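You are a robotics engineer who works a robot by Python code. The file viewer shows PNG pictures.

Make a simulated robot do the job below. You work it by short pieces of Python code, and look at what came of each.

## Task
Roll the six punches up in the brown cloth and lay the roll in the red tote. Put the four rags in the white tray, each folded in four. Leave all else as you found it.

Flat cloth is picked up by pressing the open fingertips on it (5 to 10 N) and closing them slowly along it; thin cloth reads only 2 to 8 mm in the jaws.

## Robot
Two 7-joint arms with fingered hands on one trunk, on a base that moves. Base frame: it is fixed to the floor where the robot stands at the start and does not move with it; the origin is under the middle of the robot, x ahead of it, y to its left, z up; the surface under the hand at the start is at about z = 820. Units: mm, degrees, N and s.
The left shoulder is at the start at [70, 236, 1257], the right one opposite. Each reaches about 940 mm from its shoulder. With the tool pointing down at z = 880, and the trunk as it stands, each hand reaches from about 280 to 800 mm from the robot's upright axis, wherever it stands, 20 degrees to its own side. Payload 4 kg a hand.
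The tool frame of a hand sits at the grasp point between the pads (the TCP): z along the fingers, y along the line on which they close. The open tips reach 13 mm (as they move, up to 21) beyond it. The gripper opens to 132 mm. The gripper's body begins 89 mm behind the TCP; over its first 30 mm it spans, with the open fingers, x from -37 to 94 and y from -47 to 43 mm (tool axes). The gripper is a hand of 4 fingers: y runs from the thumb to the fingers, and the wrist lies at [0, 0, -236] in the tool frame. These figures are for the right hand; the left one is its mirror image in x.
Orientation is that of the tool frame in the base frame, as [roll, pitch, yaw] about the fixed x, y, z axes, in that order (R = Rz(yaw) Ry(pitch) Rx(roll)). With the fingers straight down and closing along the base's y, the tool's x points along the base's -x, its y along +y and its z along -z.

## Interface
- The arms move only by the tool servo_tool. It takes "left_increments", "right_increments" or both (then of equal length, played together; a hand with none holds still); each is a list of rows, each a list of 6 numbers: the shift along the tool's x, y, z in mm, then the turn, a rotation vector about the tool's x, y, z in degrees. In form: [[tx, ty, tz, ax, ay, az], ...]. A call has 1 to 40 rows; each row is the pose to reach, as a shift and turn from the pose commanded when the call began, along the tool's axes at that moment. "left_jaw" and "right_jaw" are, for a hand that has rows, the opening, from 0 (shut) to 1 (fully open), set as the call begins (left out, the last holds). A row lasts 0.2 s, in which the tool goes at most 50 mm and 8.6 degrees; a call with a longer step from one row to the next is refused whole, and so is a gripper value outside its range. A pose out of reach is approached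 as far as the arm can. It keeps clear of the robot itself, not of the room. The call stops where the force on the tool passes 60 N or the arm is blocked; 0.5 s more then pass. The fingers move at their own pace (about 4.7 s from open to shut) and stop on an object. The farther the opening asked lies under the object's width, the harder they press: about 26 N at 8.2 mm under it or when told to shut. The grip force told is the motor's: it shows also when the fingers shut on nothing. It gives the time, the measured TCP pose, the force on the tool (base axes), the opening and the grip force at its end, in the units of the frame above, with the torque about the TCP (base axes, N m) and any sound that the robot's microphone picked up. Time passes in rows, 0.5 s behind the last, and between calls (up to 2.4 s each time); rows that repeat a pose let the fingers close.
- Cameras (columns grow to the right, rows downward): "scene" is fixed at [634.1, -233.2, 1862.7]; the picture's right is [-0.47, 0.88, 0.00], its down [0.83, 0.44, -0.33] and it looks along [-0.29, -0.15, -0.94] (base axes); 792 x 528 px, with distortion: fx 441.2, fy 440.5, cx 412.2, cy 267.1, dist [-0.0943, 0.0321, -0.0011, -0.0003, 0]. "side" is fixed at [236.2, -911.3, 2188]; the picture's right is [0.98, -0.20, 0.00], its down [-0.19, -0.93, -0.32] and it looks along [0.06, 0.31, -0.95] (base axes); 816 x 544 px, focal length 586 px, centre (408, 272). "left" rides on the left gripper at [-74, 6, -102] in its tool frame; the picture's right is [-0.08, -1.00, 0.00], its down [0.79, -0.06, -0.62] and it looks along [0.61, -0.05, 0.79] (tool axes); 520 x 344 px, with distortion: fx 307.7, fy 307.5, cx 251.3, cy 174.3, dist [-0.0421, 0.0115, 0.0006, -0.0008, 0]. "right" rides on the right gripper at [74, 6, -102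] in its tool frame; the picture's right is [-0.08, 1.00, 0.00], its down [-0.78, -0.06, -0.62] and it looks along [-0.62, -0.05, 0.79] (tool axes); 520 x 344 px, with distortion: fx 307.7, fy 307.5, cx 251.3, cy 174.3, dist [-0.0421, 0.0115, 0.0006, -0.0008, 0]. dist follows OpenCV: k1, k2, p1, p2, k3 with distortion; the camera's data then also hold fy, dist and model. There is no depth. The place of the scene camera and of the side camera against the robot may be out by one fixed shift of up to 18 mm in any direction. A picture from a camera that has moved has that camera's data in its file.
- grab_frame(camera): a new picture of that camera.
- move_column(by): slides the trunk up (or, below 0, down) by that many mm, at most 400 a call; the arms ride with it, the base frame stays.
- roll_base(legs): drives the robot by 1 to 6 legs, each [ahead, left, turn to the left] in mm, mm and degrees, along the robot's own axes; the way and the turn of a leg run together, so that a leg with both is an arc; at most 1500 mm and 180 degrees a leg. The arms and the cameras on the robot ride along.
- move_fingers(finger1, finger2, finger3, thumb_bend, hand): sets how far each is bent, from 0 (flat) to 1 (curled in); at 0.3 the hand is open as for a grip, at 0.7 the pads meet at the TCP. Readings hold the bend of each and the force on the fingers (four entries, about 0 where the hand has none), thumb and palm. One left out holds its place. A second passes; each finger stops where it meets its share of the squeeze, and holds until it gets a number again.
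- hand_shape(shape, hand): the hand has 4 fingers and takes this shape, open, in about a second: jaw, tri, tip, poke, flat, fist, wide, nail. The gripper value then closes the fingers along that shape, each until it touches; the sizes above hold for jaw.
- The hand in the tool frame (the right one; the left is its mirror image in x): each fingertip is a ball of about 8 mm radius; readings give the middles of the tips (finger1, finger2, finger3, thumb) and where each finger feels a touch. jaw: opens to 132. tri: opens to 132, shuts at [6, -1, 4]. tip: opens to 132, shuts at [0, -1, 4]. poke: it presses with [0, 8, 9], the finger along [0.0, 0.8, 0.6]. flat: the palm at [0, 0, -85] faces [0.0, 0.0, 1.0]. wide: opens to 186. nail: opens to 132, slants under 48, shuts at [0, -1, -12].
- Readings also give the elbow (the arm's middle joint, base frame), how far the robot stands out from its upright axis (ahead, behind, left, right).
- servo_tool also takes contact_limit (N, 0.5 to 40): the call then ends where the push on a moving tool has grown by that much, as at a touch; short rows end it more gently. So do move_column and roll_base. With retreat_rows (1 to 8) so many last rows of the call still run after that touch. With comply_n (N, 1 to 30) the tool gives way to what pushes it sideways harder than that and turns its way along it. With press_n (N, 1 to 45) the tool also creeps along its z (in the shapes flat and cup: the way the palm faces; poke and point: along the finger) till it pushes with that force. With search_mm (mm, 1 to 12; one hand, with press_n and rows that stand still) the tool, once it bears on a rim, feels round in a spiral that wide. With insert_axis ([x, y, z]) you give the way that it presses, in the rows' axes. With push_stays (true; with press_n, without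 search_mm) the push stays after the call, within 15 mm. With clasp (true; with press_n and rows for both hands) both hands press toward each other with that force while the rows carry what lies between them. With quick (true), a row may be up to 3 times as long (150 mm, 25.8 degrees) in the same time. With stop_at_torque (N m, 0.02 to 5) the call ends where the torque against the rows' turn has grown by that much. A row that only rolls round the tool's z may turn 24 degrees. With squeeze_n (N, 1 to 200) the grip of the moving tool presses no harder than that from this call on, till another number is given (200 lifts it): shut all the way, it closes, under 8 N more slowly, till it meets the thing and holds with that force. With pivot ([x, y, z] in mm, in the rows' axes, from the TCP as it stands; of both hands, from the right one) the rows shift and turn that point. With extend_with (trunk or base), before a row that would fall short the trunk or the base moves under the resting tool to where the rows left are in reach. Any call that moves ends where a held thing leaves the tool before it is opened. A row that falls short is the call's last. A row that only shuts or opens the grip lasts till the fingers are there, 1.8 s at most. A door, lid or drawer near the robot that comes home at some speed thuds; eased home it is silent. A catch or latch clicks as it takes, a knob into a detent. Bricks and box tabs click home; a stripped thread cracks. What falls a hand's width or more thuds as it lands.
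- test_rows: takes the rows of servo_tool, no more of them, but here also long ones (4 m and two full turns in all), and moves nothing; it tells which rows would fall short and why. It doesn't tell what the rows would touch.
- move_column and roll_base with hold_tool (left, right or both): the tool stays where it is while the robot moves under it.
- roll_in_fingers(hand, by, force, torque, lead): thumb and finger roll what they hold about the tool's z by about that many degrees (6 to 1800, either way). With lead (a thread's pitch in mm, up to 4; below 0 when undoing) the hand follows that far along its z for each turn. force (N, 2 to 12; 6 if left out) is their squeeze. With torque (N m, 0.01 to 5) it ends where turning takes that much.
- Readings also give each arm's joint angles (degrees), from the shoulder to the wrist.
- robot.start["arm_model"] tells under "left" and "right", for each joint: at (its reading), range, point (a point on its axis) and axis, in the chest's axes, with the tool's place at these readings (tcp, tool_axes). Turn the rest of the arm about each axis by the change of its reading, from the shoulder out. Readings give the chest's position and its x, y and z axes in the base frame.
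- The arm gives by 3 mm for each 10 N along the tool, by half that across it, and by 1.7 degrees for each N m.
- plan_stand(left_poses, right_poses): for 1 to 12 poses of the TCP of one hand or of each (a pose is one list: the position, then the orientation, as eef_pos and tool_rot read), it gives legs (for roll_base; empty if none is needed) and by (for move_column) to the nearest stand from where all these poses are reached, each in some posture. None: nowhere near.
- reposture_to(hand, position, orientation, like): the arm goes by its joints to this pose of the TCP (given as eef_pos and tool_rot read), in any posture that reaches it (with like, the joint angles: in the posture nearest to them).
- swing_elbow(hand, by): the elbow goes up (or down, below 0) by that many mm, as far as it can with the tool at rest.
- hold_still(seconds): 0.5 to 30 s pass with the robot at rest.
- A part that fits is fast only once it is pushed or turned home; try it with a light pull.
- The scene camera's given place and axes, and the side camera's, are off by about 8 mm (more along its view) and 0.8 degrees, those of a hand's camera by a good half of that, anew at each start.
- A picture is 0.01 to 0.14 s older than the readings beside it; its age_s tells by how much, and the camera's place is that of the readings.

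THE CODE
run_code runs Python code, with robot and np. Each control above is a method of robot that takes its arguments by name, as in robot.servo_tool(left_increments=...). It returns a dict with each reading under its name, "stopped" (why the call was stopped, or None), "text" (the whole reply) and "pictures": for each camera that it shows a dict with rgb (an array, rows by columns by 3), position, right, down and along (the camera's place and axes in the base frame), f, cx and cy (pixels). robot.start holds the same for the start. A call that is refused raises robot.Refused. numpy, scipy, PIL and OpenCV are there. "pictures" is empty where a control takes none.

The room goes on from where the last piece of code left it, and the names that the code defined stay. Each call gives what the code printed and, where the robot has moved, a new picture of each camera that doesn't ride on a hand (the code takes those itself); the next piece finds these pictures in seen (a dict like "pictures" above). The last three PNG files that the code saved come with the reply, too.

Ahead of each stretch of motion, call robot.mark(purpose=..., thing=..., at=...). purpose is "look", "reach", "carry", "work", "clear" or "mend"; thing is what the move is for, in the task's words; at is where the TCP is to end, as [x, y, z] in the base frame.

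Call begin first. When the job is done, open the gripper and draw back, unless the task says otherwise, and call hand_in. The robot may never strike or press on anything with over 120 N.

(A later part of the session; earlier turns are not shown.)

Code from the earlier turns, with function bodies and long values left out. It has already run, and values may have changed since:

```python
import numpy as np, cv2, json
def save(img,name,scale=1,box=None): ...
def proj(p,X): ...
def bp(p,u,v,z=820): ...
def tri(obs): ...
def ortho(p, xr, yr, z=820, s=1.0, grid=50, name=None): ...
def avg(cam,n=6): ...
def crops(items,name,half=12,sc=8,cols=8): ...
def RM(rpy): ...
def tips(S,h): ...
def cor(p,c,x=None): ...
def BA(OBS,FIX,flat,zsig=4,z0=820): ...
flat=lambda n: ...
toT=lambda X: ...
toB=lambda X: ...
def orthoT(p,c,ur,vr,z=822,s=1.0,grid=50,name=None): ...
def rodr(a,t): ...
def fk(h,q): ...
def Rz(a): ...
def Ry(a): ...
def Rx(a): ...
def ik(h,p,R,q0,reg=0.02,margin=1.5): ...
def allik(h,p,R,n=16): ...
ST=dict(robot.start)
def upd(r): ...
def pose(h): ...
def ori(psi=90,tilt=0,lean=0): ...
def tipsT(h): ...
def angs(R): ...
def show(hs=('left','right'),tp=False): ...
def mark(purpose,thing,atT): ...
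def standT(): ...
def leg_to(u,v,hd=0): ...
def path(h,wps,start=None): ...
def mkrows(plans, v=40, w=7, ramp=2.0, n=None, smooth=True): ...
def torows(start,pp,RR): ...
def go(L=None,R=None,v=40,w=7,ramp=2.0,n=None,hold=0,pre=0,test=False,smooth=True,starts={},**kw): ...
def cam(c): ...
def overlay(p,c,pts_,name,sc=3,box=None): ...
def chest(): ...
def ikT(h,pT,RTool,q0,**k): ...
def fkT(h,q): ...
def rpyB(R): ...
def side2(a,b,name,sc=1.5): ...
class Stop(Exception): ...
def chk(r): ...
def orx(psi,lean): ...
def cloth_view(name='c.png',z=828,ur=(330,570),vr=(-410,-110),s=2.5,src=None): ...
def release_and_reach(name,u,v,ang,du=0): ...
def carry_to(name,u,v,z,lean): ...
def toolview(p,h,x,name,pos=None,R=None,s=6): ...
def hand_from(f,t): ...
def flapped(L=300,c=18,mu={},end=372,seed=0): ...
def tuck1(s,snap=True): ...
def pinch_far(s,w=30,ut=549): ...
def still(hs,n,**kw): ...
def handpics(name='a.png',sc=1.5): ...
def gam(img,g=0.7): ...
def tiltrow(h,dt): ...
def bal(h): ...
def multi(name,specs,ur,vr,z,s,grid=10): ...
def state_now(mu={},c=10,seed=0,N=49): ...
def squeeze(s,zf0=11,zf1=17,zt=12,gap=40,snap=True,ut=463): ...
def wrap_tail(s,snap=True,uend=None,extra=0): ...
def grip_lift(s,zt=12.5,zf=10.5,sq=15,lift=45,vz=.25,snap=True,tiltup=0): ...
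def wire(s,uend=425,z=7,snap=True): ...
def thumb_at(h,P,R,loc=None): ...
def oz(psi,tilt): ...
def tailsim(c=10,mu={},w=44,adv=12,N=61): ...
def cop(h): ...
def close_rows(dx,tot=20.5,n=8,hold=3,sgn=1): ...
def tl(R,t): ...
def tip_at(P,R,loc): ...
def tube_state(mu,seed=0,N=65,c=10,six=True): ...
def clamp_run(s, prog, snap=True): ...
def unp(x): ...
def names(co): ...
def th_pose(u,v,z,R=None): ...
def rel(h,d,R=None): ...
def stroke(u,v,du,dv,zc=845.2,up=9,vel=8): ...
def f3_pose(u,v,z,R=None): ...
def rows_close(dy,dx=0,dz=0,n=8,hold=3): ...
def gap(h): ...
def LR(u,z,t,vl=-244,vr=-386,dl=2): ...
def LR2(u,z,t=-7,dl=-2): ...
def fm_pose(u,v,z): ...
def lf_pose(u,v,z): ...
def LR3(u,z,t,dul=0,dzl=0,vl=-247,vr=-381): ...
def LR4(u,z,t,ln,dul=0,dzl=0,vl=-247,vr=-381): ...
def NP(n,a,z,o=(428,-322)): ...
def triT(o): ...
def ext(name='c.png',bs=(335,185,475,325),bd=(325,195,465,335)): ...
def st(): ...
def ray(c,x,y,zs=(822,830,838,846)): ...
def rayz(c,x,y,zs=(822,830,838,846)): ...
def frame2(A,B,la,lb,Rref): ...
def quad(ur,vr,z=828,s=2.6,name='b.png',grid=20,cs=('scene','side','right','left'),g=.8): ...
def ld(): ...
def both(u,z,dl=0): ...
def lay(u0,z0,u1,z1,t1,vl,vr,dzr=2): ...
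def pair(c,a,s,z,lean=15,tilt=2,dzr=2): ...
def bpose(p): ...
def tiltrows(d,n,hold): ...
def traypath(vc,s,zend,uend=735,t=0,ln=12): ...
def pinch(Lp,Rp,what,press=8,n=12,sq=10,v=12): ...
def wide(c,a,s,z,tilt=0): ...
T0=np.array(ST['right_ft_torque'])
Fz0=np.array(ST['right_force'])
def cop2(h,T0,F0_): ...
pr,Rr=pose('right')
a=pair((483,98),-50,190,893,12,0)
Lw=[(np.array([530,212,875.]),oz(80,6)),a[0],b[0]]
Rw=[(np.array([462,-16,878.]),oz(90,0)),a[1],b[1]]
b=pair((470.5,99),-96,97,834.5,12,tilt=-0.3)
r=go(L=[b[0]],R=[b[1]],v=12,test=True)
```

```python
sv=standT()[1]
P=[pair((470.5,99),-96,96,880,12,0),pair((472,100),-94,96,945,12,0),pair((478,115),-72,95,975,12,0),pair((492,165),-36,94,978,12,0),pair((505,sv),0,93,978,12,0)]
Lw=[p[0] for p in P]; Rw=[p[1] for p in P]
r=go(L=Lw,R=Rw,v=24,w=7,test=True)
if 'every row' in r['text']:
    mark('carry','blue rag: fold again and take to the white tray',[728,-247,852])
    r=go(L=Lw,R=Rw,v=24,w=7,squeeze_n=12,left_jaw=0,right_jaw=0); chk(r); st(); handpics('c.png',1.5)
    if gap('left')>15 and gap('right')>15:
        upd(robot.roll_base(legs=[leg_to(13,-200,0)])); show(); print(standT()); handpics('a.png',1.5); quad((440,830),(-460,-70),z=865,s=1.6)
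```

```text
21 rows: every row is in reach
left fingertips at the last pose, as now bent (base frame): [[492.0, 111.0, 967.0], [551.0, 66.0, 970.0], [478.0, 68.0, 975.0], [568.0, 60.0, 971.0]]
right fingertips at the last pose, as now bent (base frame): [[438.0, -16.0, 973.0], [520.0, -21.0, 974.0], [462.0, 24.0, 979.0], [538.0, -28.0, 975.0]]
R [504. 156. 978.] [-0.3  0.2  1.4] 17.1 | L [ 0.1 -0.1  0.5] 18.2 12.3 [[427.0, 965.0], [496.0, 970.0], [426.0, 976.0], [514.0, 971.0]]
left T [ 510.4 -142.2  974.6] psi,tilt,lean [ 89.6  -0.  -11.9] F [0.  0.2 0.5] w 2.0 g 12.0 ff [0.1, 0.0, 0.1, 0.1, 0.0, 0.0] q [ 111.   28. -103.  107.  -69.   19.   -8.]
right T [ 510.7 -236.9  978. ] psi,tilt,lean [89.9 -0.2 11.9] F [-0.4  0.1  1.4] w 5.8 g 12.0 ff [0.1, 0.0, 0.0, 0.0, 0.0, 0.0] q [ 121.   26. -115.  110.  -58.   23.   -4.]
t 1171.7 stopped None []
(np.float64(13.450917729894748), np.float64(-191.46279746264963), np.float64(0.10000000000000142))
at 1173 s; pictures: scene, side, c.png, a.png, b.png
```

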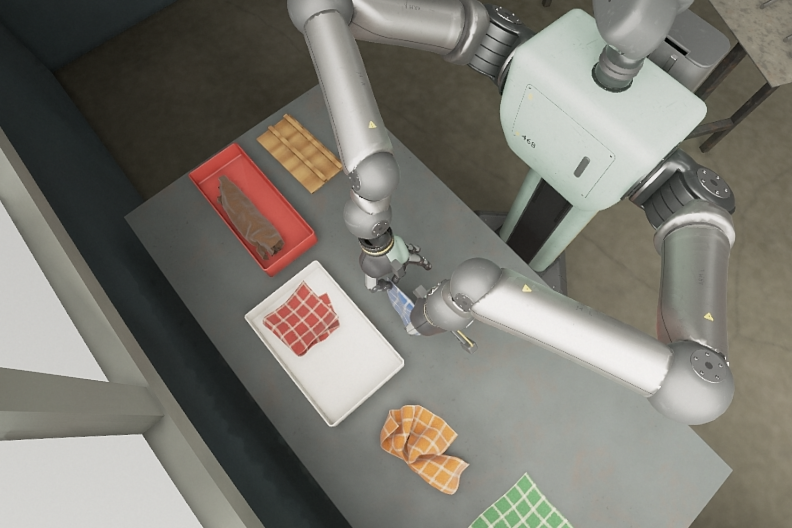

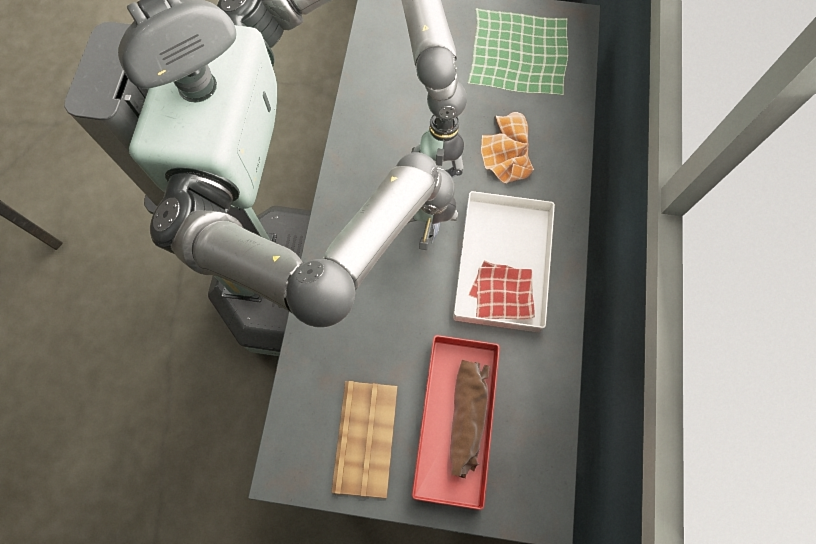

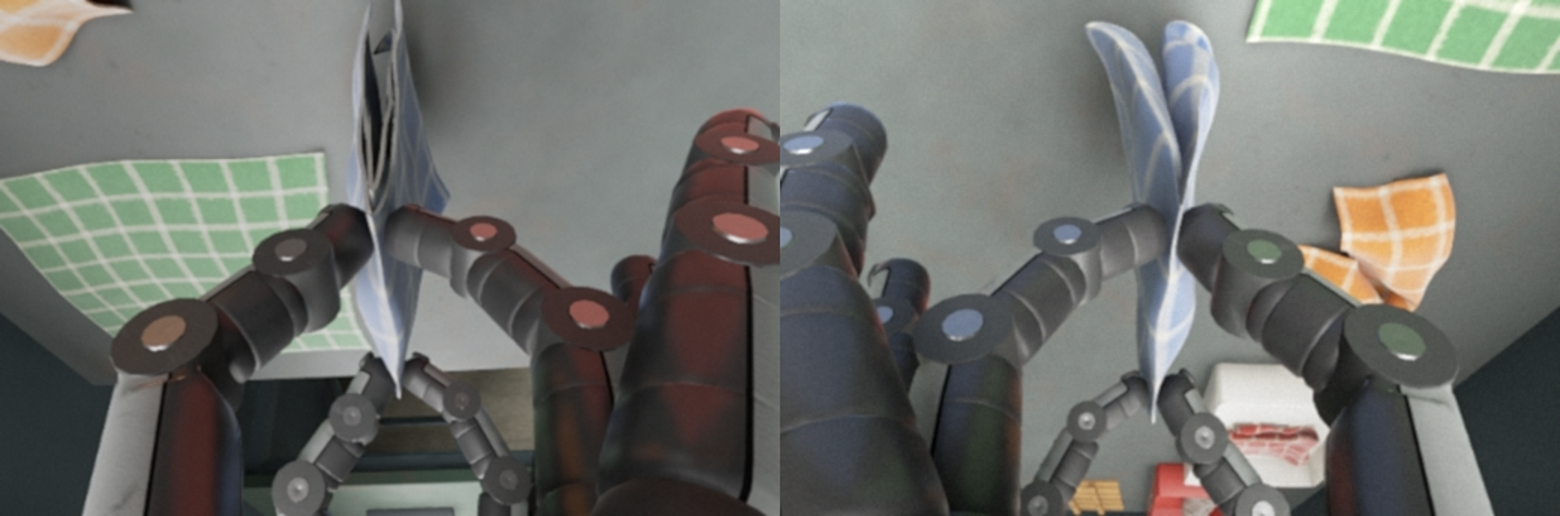

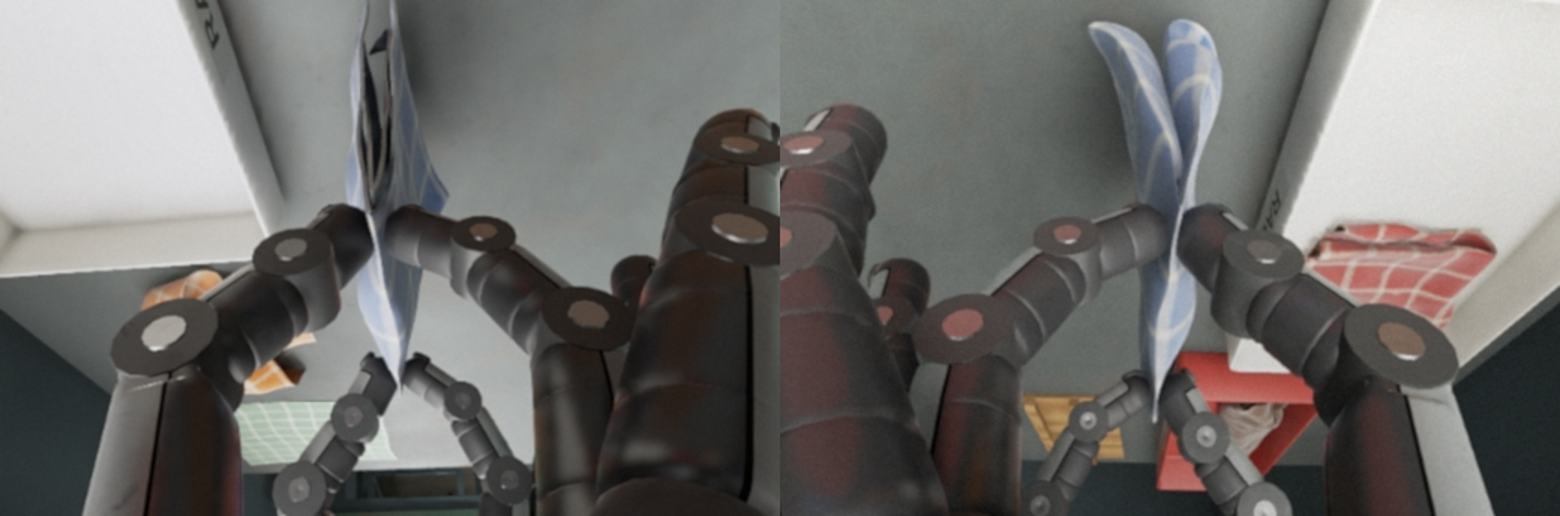

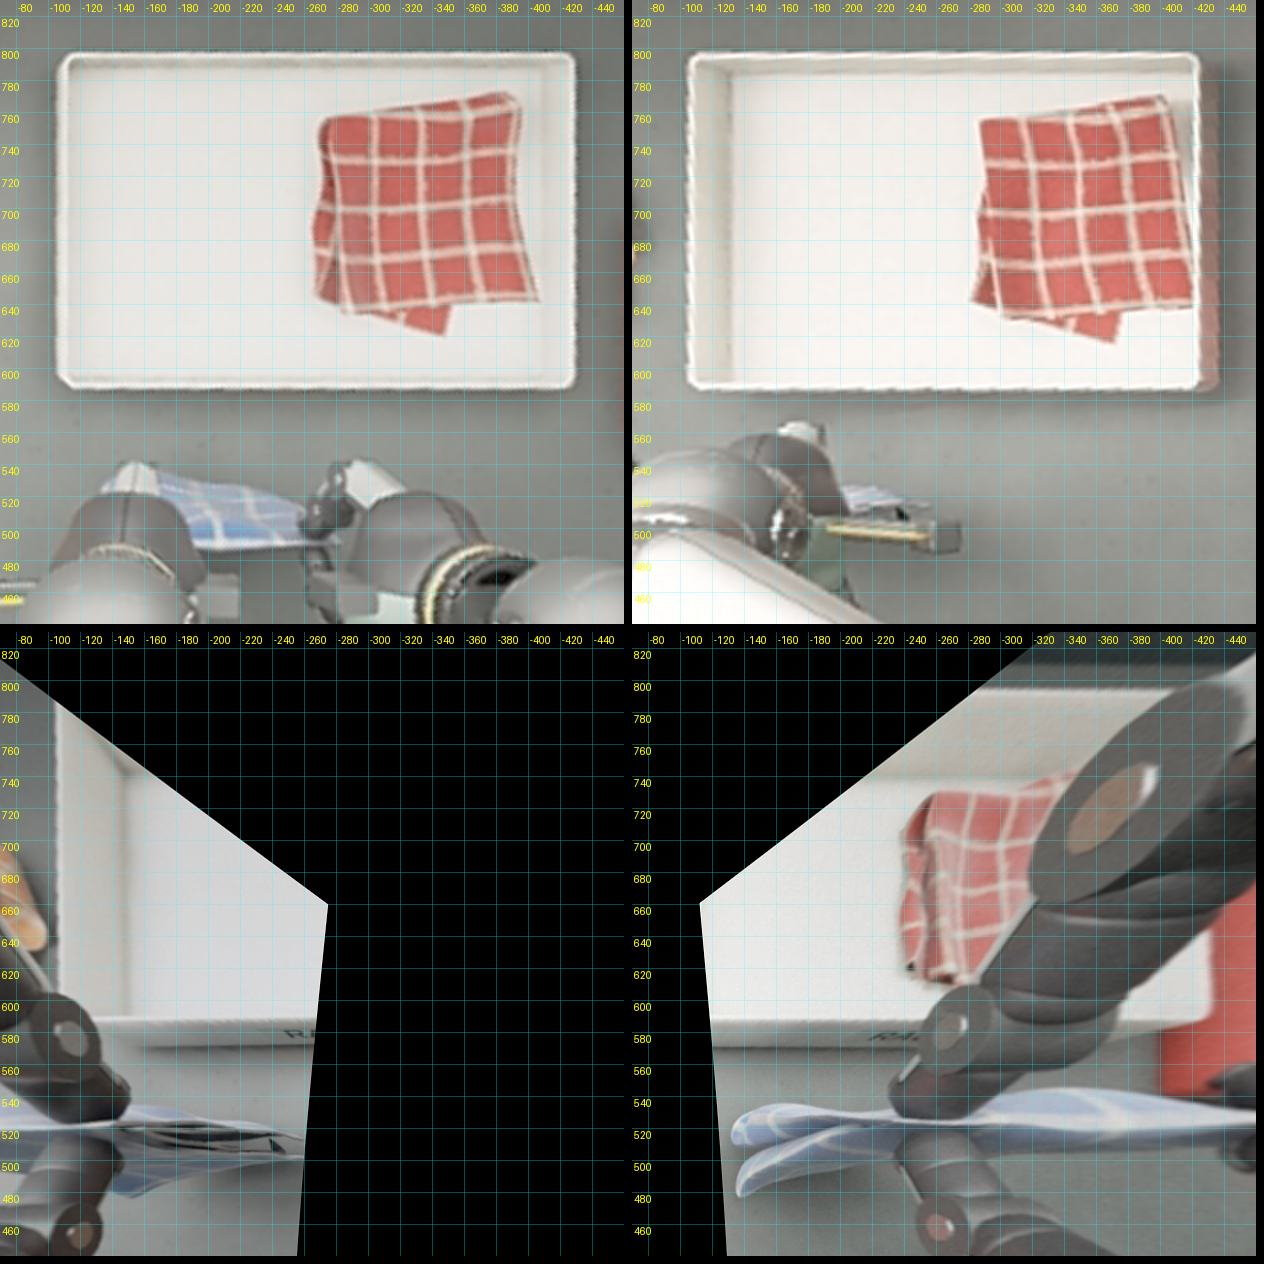

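```python
Lw,Rw=traypath(-198,93,850,uend=730)
r=go(L=Lw,R=Rw,v=18,test=True)
if 'every row' in r['text']:
    r=go(L=Lw,R=Rw,v=18,hold=1); chk(r); show(); st(); handpics('a.png',1.5); quad((570,810),(-320,-90),z=828,s=3,cs=('scene','side'))
```

```text
18 rows: every row is in reach
left fingertips at the last pose, as now bent (base frame): [[568.0, -345.0, 841.0], [627.0, -390.0, 846.0], [553.0, -388.0, 851.0], [644.0, -396.0, 846.0]]
right fingertips at the last pose, as now bent (base frame): [[514.0, -470.0, 847.0], [596.0, -476.0, 849.0], [538.0, -430.0, 853.0], [613.0, -482.0, 849.0]]
left T [ 729.6 -154.3  850.7] psi,tilt,lean [ 89.9   0.1 -12. ] F [ 0.2 -0.6  0.6] w 2.0 g 11.6 ff [0.0, 0.0, 0.1, 0.1, 0.1, 0.0] q [  93.   -8. -134.   27.  -58.   48.  -41.]
right T [ 730.4 -245.8  852.3] psi,tilt,lean [89.9 -0.2 12. ] F [-0.4  0.8  1.5] w 5.8 g 12.0 ff [0.1, 0.0, 0.1, 0.0, 0.1, 0.0] q [  98.   -2. -136.   40.  -50.   46.  -33.]
t 1177.5 stopped None []
R [ 730. -246.  852.] [-0.4  0.8  1.5] 17.1 | L [ 0.2 -0.6  0.6] 18.2 11.6 [[652.0, 842.0], [721.0, 846.0], [652.0, 852.0], [739.0, 847.0]]
at 1178 s; pictures: scene, side, a.png, b.png
```

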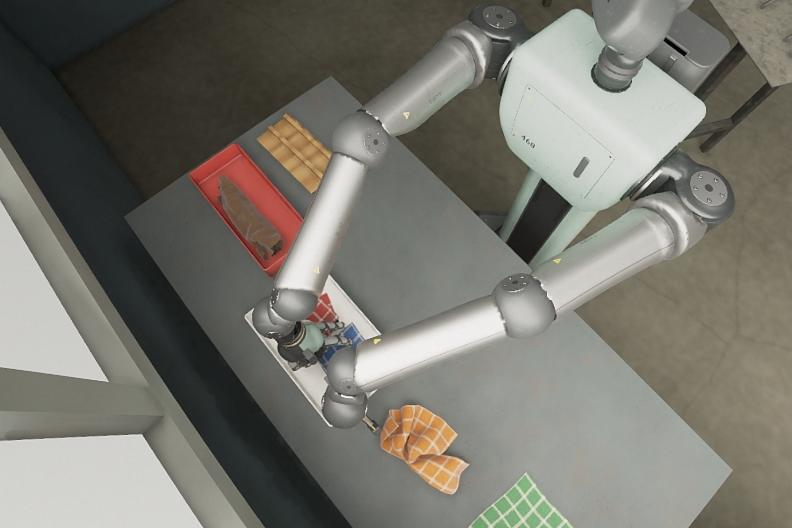

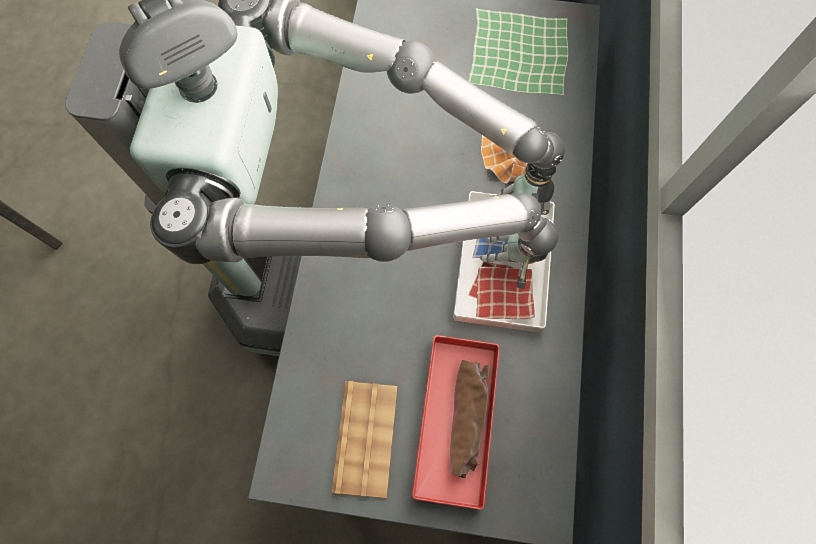

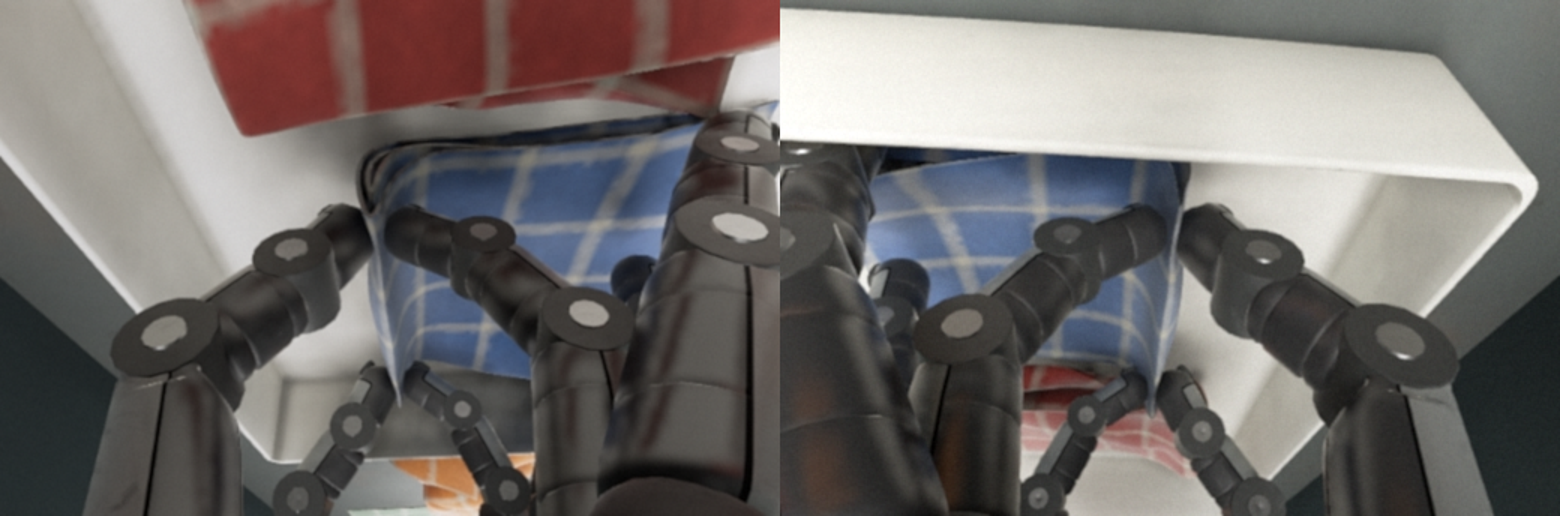

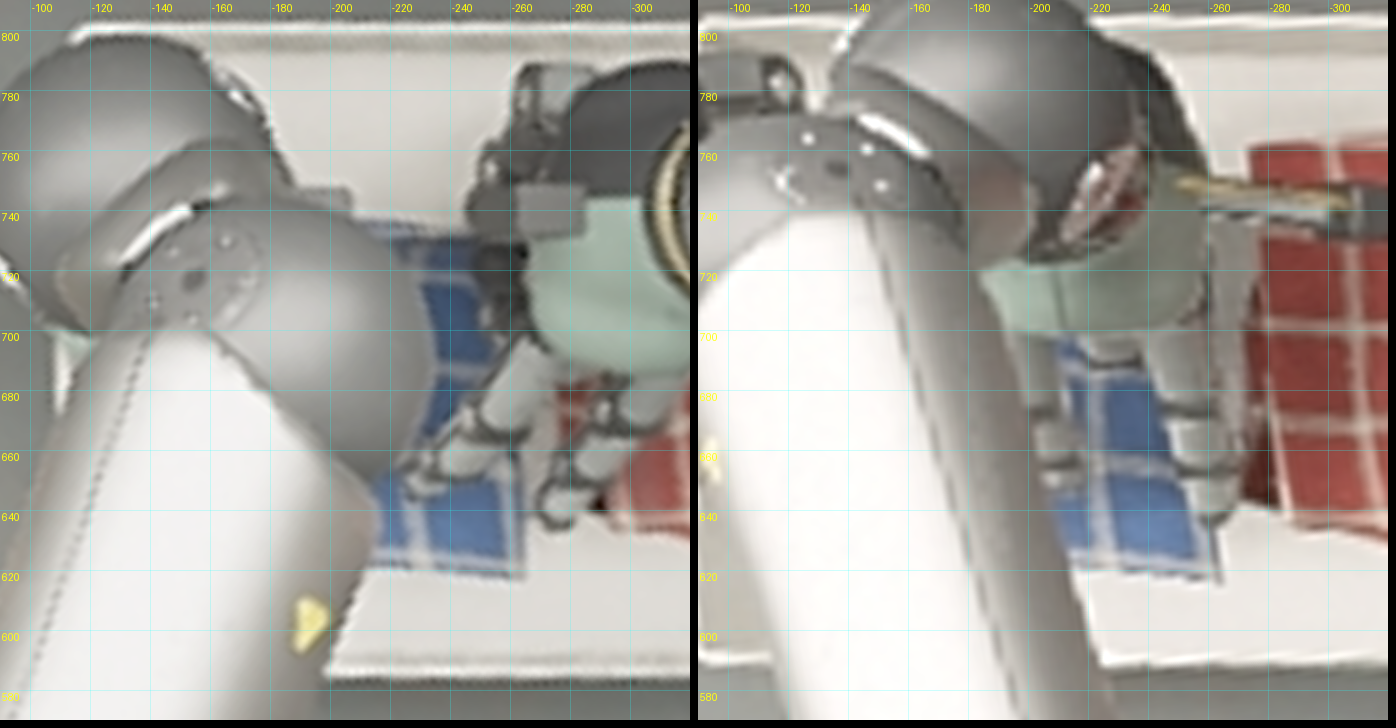

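```python
def tray_release(vc,s,z,u,what):
    mark('clear',what,[600,vc-95,975])
    P=[pair((u+5,vc),0,s,z+1,12,-1),pair((u+12,vc),0,s,z+6,12,-3)]
    r=go(L=[p[0] for p in P],R=[p[1] for p in P],n=4,hold=2,left_jaw=0.11,right_jaw=0.11); chk(r)
    P=[pair((u+16,vc),0,s+2,z+28,12,-5),pair((u-5,vc),0,s+22,z+78,10,-4),pair((590,vc),0,200,975,3,0)]
    r=go(L=[p[0] for p in P],R=[p[1] for p in P],v=25); chk(r); show()
tray_release(-198,93,850,730,'blue rag: let go in the tray'); handpics('a.png',1.5); quad((570,810),(-450,-90),z=828,s=2.2)
```

```text
left T [588.7 -98.1 974.4] psi,tilt,lean [90.2  0.1 -3.2] F [ 0.  -0.1  0.6] w 14.3 g 0.0 ff [0.0, 0.1, 0.1, 0.0, 0.0, 0.0] q [ 117.   19. -116.   89.  -70.   27.  -20.]
right T [ 589.7 -297.6  977.6] psi,tilt,lean [90.1  0.   3. ] F [-0.7  0.4  1.7] w 16.7 g 0.0 ff [0.0, 0.0, 0.0, 0.0, 0.0, 0.0] q [ 121.   20. -122.   91.  -66.   29.  -20.]
t 1183.2 stopped None []
at 1183 s; pictures: scene, side, a.png, b.png
```

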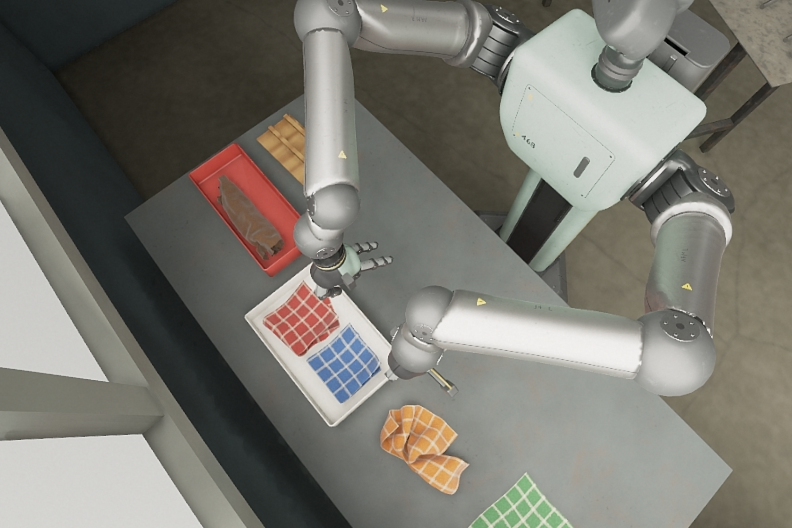

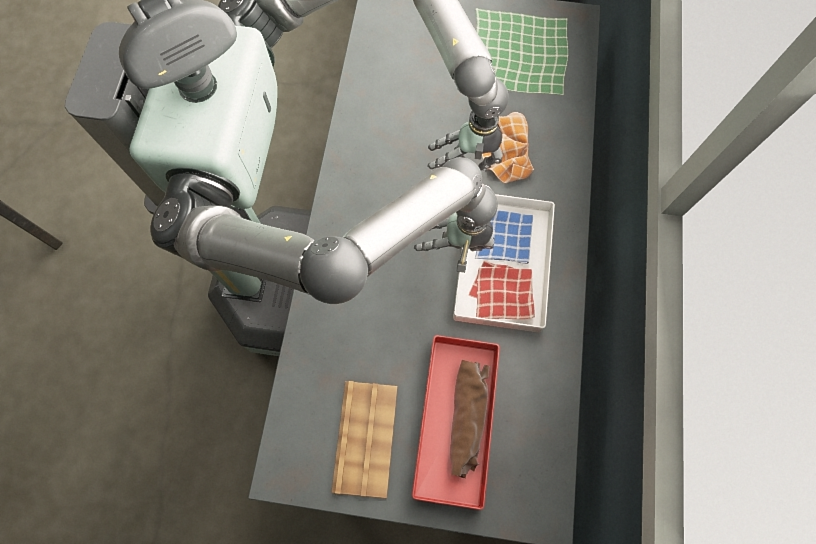

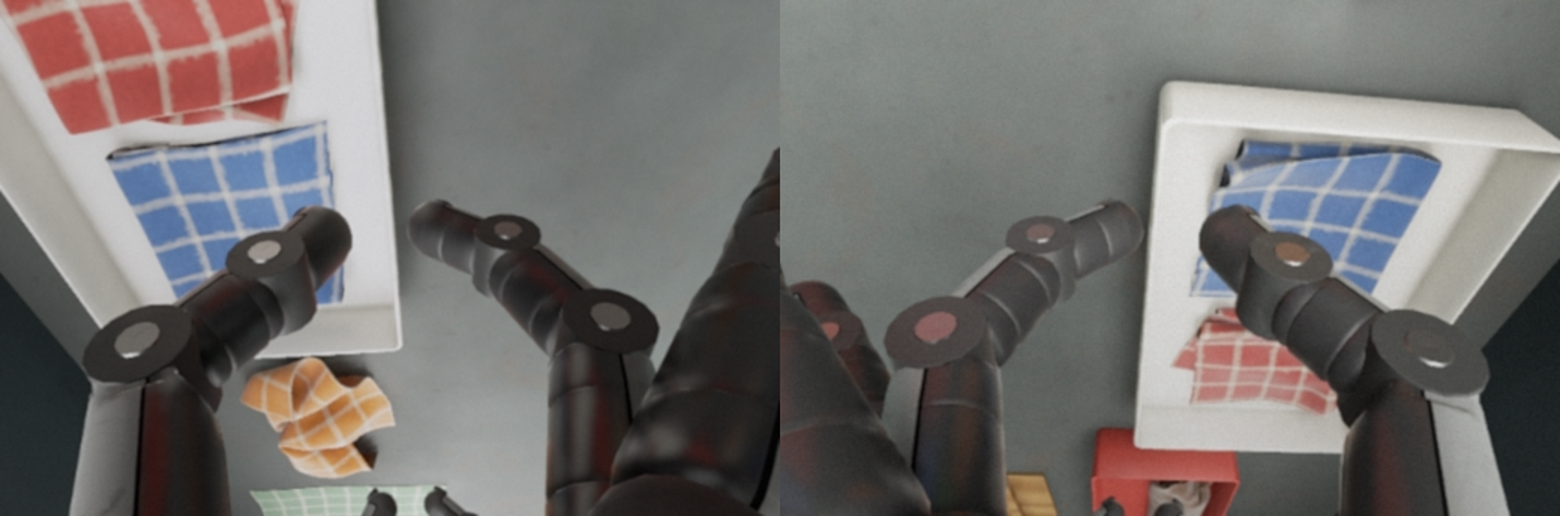

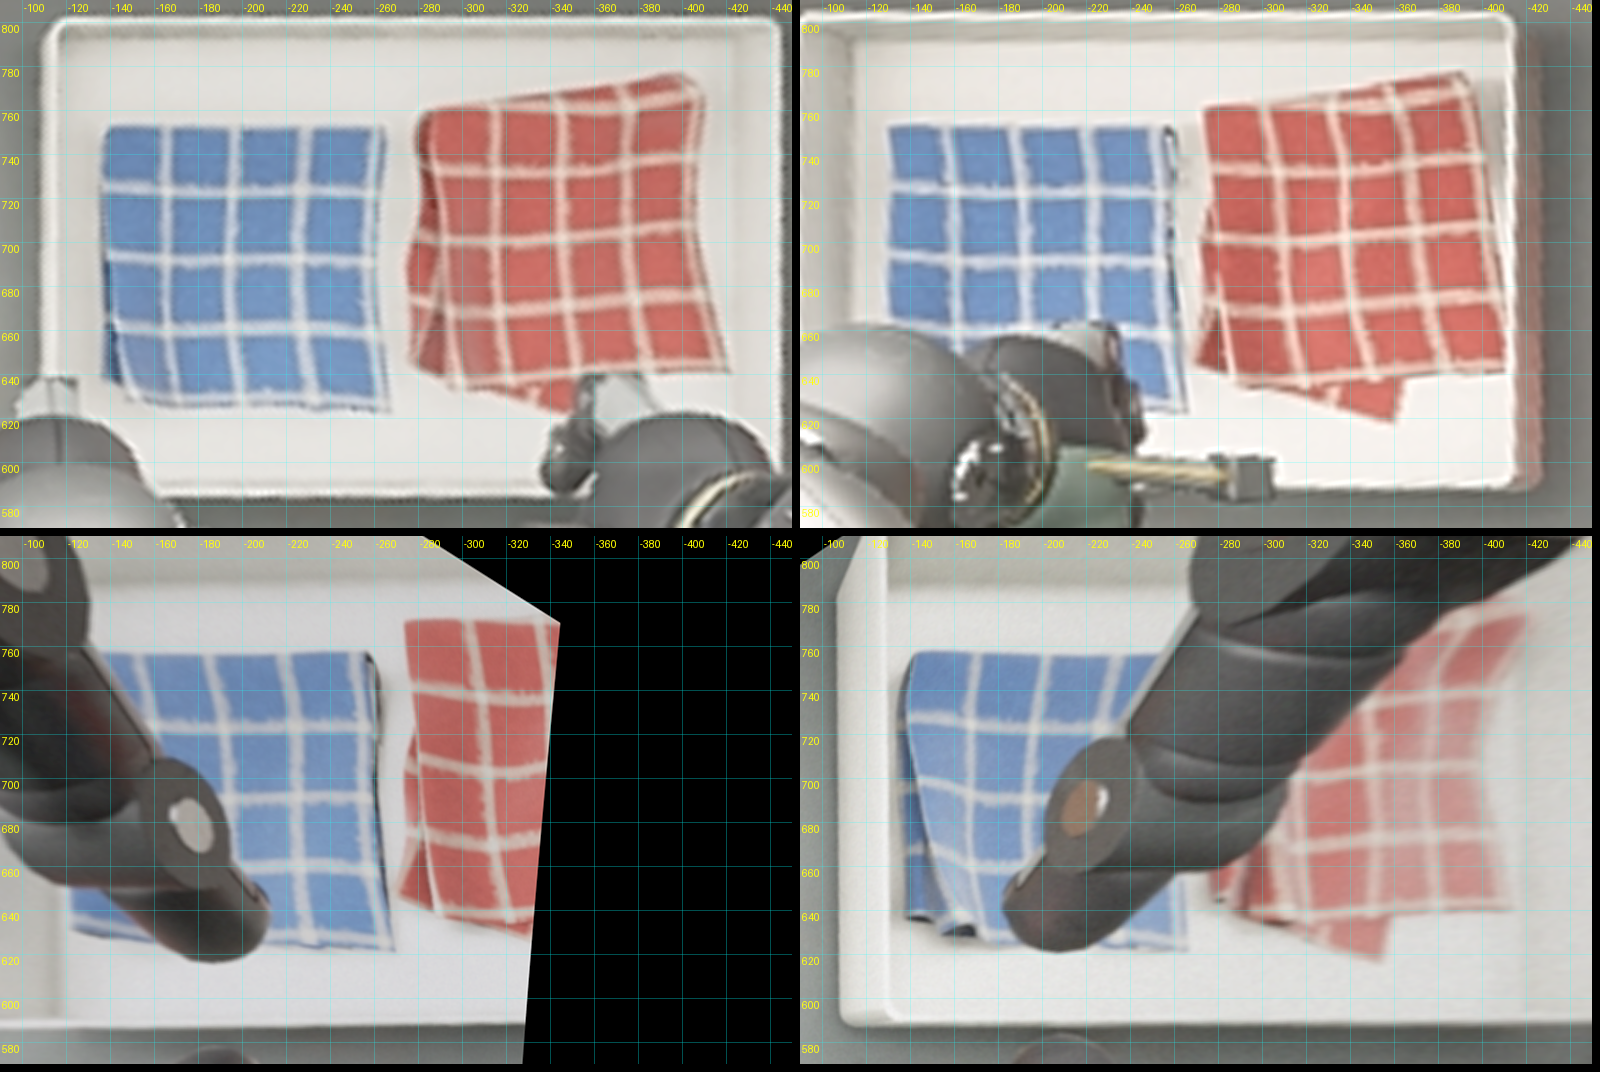

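```python
mark('reach','green rag',[678,249,836])
upd(robot.roll_base(legs=[leg_to(13,200,0)])); print(standT())
RG=oz(90,-0.3)
Lw=[(np.array([650,430,925.]),RG),(np.array([678,479,868.]),RG)]
Rw=[(np.array([650,205,925.]),RG),(np.array([678,249,868.]),RG)]
r=go(L=Lw,R=Rw,v=40,test=True)
if 'every row' in r['text']:
    r=go(L=Lw,R=Rw,v=40,left_jaw=0.2,right_jaw=0.2,hold=1); chk(r); show(); handpics('a.png',1.5); quad((600,760),(200,530),z=822,s=2.4,cs=('right','left'))
```

```text
(np.float64(12.363141240029982), np.float64(197.9930623498689), np.float64(0.1999999999999993))
9 rows: every row is in reach
left fingertips at the last pose, as now bent (base frame): [[711.0, 277.0, 881.0], [786.0, 226.0, 863.0], [697.0, 233.0, 879.0], [816.0, 215.0, 864.0]]
right fingertips at the last pose, as now bent (base frame): [[619.0, 16.0, 878.0], [707.0, 9.0, 863.0], [634.0, 60.0, 879.0], [738.0, -2.0, 865.0]]
left T [678.3 479.1 868.1] psi,tilt,lean [90.  -0.3 -0. ] F [ 0.1 -0.1  0.5] w 25.8 g 0.0 ff [0.1, 0.0, 0.1, 0.0, 0.0, 0.1] q [ 104.   25. -127.   63.  -67.   25.  -51.]
right T [678.3 247.8 868.3] psi,tilt,lean [90.2 -0.3  0.2] F [-0.8 -0.1  1.6] w 27.9 g 0.0 ff [0.0, 0.0, 0.0, 0.1, 0.0, 0.0] q [  99.  -21. -141.   33.  -60.   48.  -26.]
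t 1189.2 stopped None []
at 1189 s; pictures: scene, side, a.png, b.png
```

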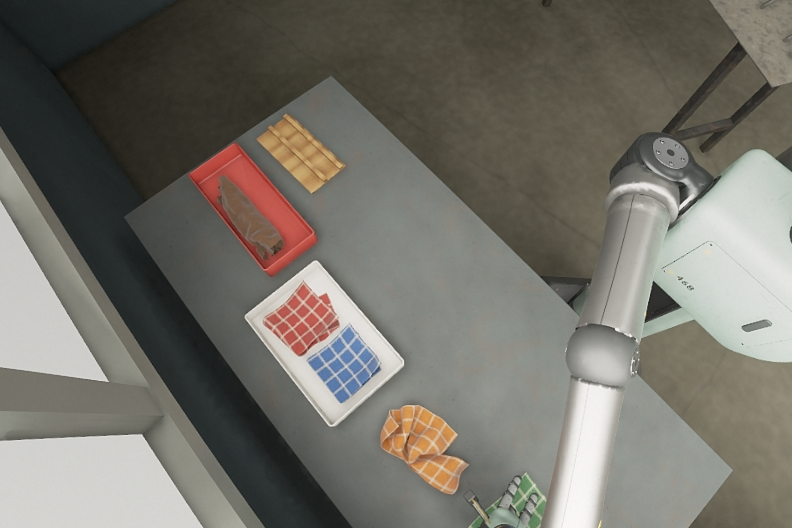

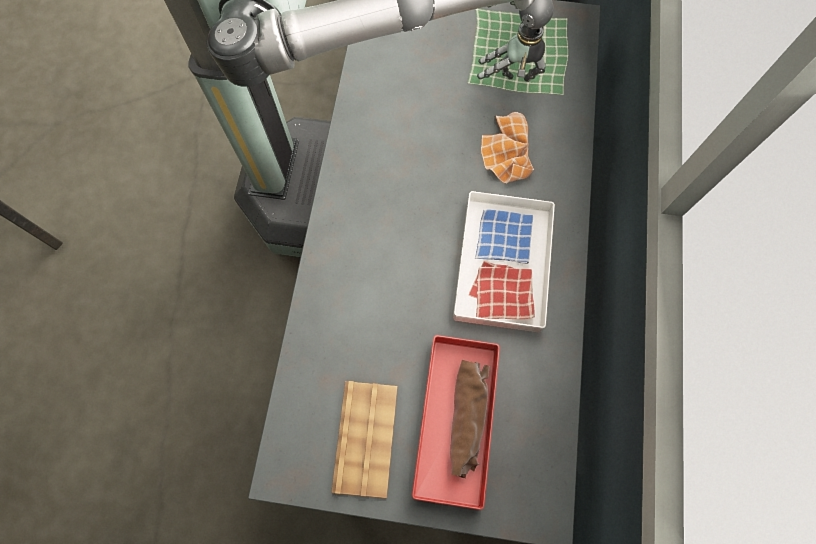

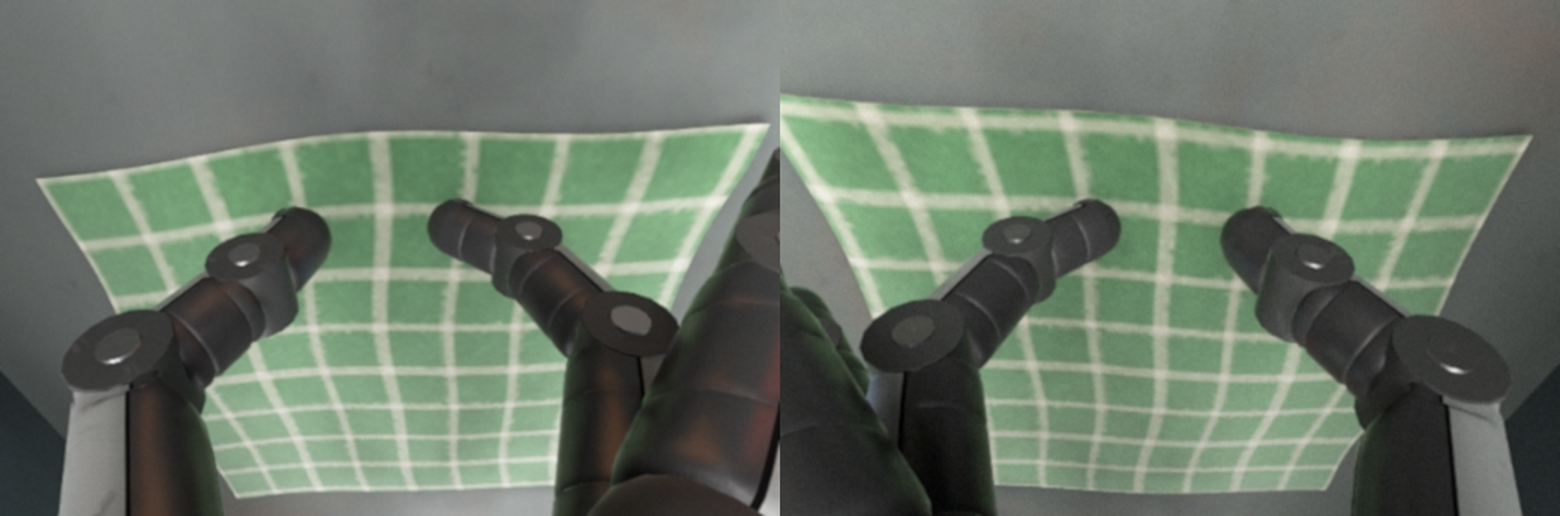

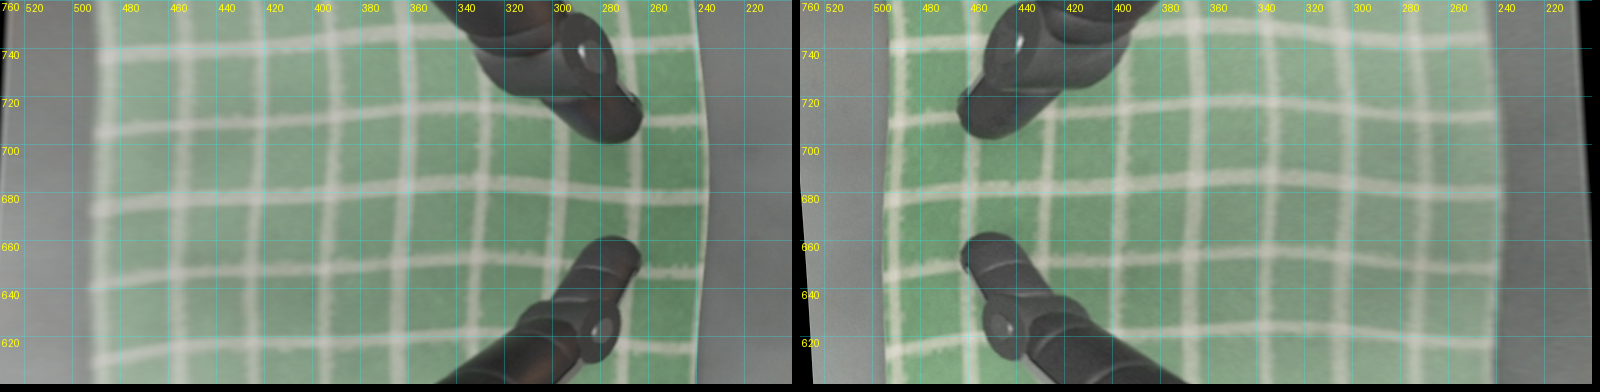

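```python
pinch((np.array([677.5,480,834.]),oz(90,-0.1)),(np.array([676.5,250,836.]),oz(90,-0.3)),'green rag: pinch its centre line',n=10); handpics('a.png',1.5)
```

```text
cop [array([ 4.7, -0.3]), array([ 13.1, -37.8])] [array([-1. ,  0.9,  9.8]), array([-0.1,  0.5,  5.4])] [array([826.4, 827.6]), array([828.1, 829.1])]
gaps [17.2, 17.6]
left T [678.2 479.7 831.8] psi,tilt,lean [90.  -0.6 -0.1] F [-0.7 -0.5  8.3] w 0.0 g 10.0 ff [0.0, 0.1, 0.1, 0.0, 0.0, 0.0] q [ 100.   24. -127.   61.  -64.   23.  -51.]
right T [677.  250.3 831.6] psi,tilt,lean [89.8 -0.6 -0. ] F [0.3 1.  8.5] w 9.5 g 10.1 ff [0.0, 0.0, 0.0, 0.1, 0.1, 0.0] q [  94.  -22. -144.   30.  -57.   48.  -24.]
t 1196.2 stopped None []
at 1196 s; pictures: scene, side, a.png
```

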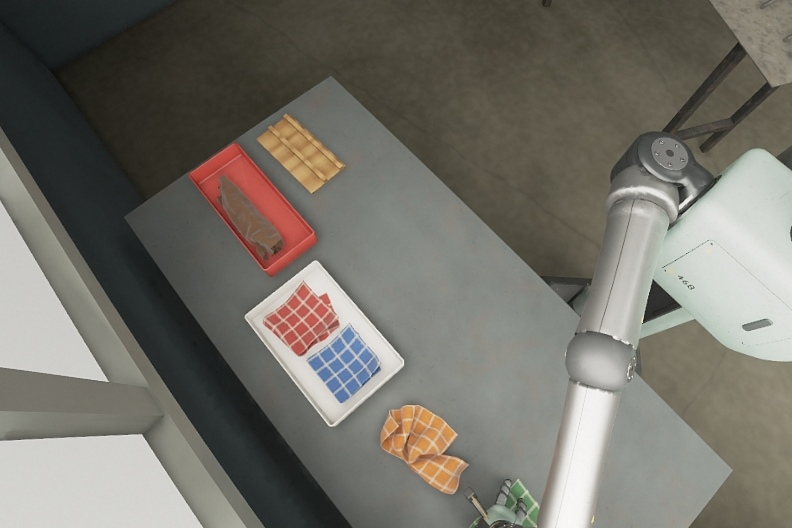

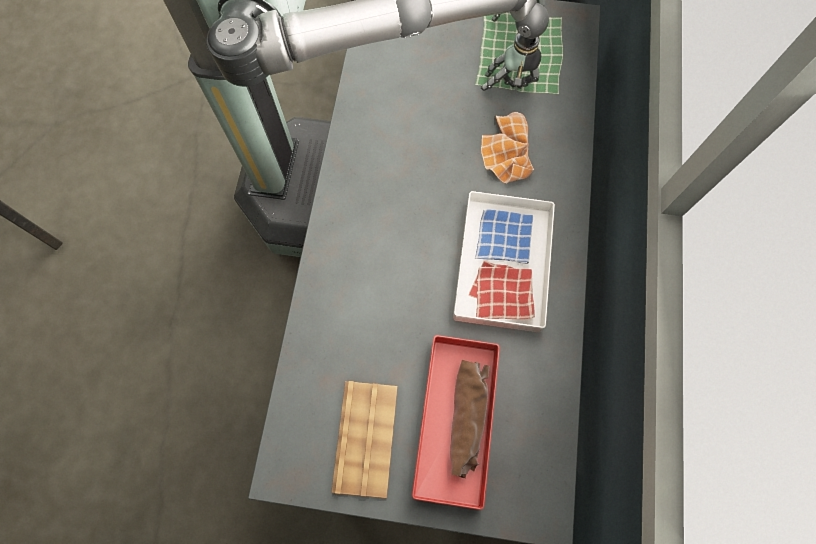

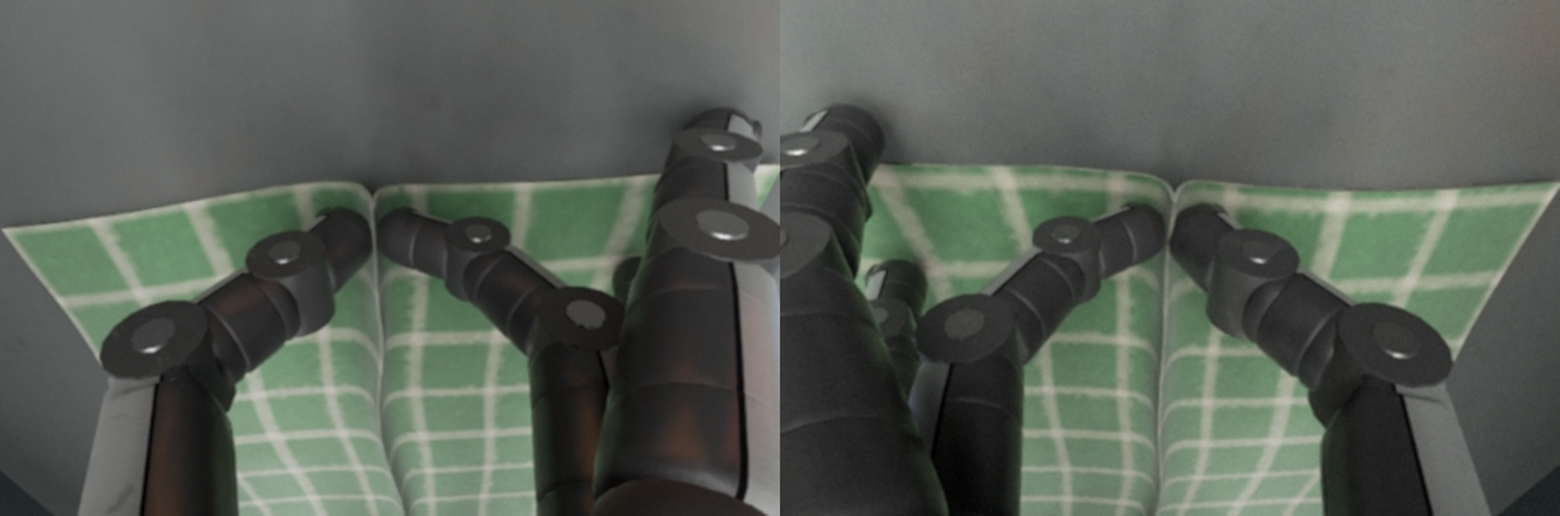

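```python
P=[wide((677,365),0,230,880),wide((665,360),0,230,945),wide((590,325),0,230,972),wide((440,185),0,230,972),wide((372,104),0,230,966),wide((368,98),0,230,962)]
Lw=[p[0] for p in P]; Rw=[p[1] for p in P]
r=go(L=Lw,R=Rw,v=30,test=True)
if 'every row' in r['text']:
    mark('work','green rag: fold in half',[524,-17,845])
    r=go(L=Lw,R=Rw,v=30,hold=1); chk(r); st(); handpics('c.png',1.5)
    if gap('left')>15 and gap('right')>15:
        pts=[(385,948,1),(425,935,5),(462,902,10),(500,863,15),(524,843,17)]
        P=[wide((u,98),0,231,z,t) for u,z,t in pts]
        r=go(L=[p[0] for p in P],R=[p[1] for p in P],v=20,hold=1); chk(r); show(); st(); handpics('a.png',1.5); quad((360,570),(-70,260),z=824,s=2.4)
```

```text
20 rows: every row is in reach
left fingertips at the last pose, as now bent (base frame): [[353.0, 123.0, 958.0], [410.0, 78.0, 955.0], [337.0, 80.0, 957.0], [427.0, 72.0, 956.0]]
right fingertips at the last pose, as now bent (base frame): [[254.0, -134.0, 961.0], [334.0, -138.0, 961.0], [275.0, -92.0, 960.0], [351.0, -144.0, 961.0]]
R [368. -17. 963.] [-0.7  0.8  1.6] 16.9 | L [0.  0.  0.6] 17.2 9.5 [[290.0, 957.0], [360.0, 955.0], [292.0, 956.0], [377.0, 955.0]]
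left T [524.3 212.8 843.6] psi,tilt,lean [89.8 16.9 -0.1] F [ 0.1 -0.3  0.4] w 0.0 g 9.4 ff [0.0, 0.1, 0.0, 0.1, 0.0, 0.0] q [ 103.    1. -124.   75.  -65.   37.  -17.]
right T [524.3 -16.3 844.7] psi,tilt,lean [90.1 16.6  0.4] F [-0.8  0.7  1.8] w 7.5 g 10.4 ff [0.1, 0.1, 0.0, 0.0, 0.1, 0.0] q [ 107.   27. -128.   88.  -69.   30.  -33.]
t 1206.0 stopped None []
R [524. -16. 845.] [-0.8  0.7  1.8] 16.9 | L [ 0.1 -0.3  0.4] 16.6 9.4 [[448.0, 863.0], [515.0, 842.0], [449.0, 862.0], [531.0, 838.0]]
at 1206 s; pictures: scene, side, c.png, a.png, b.png
```

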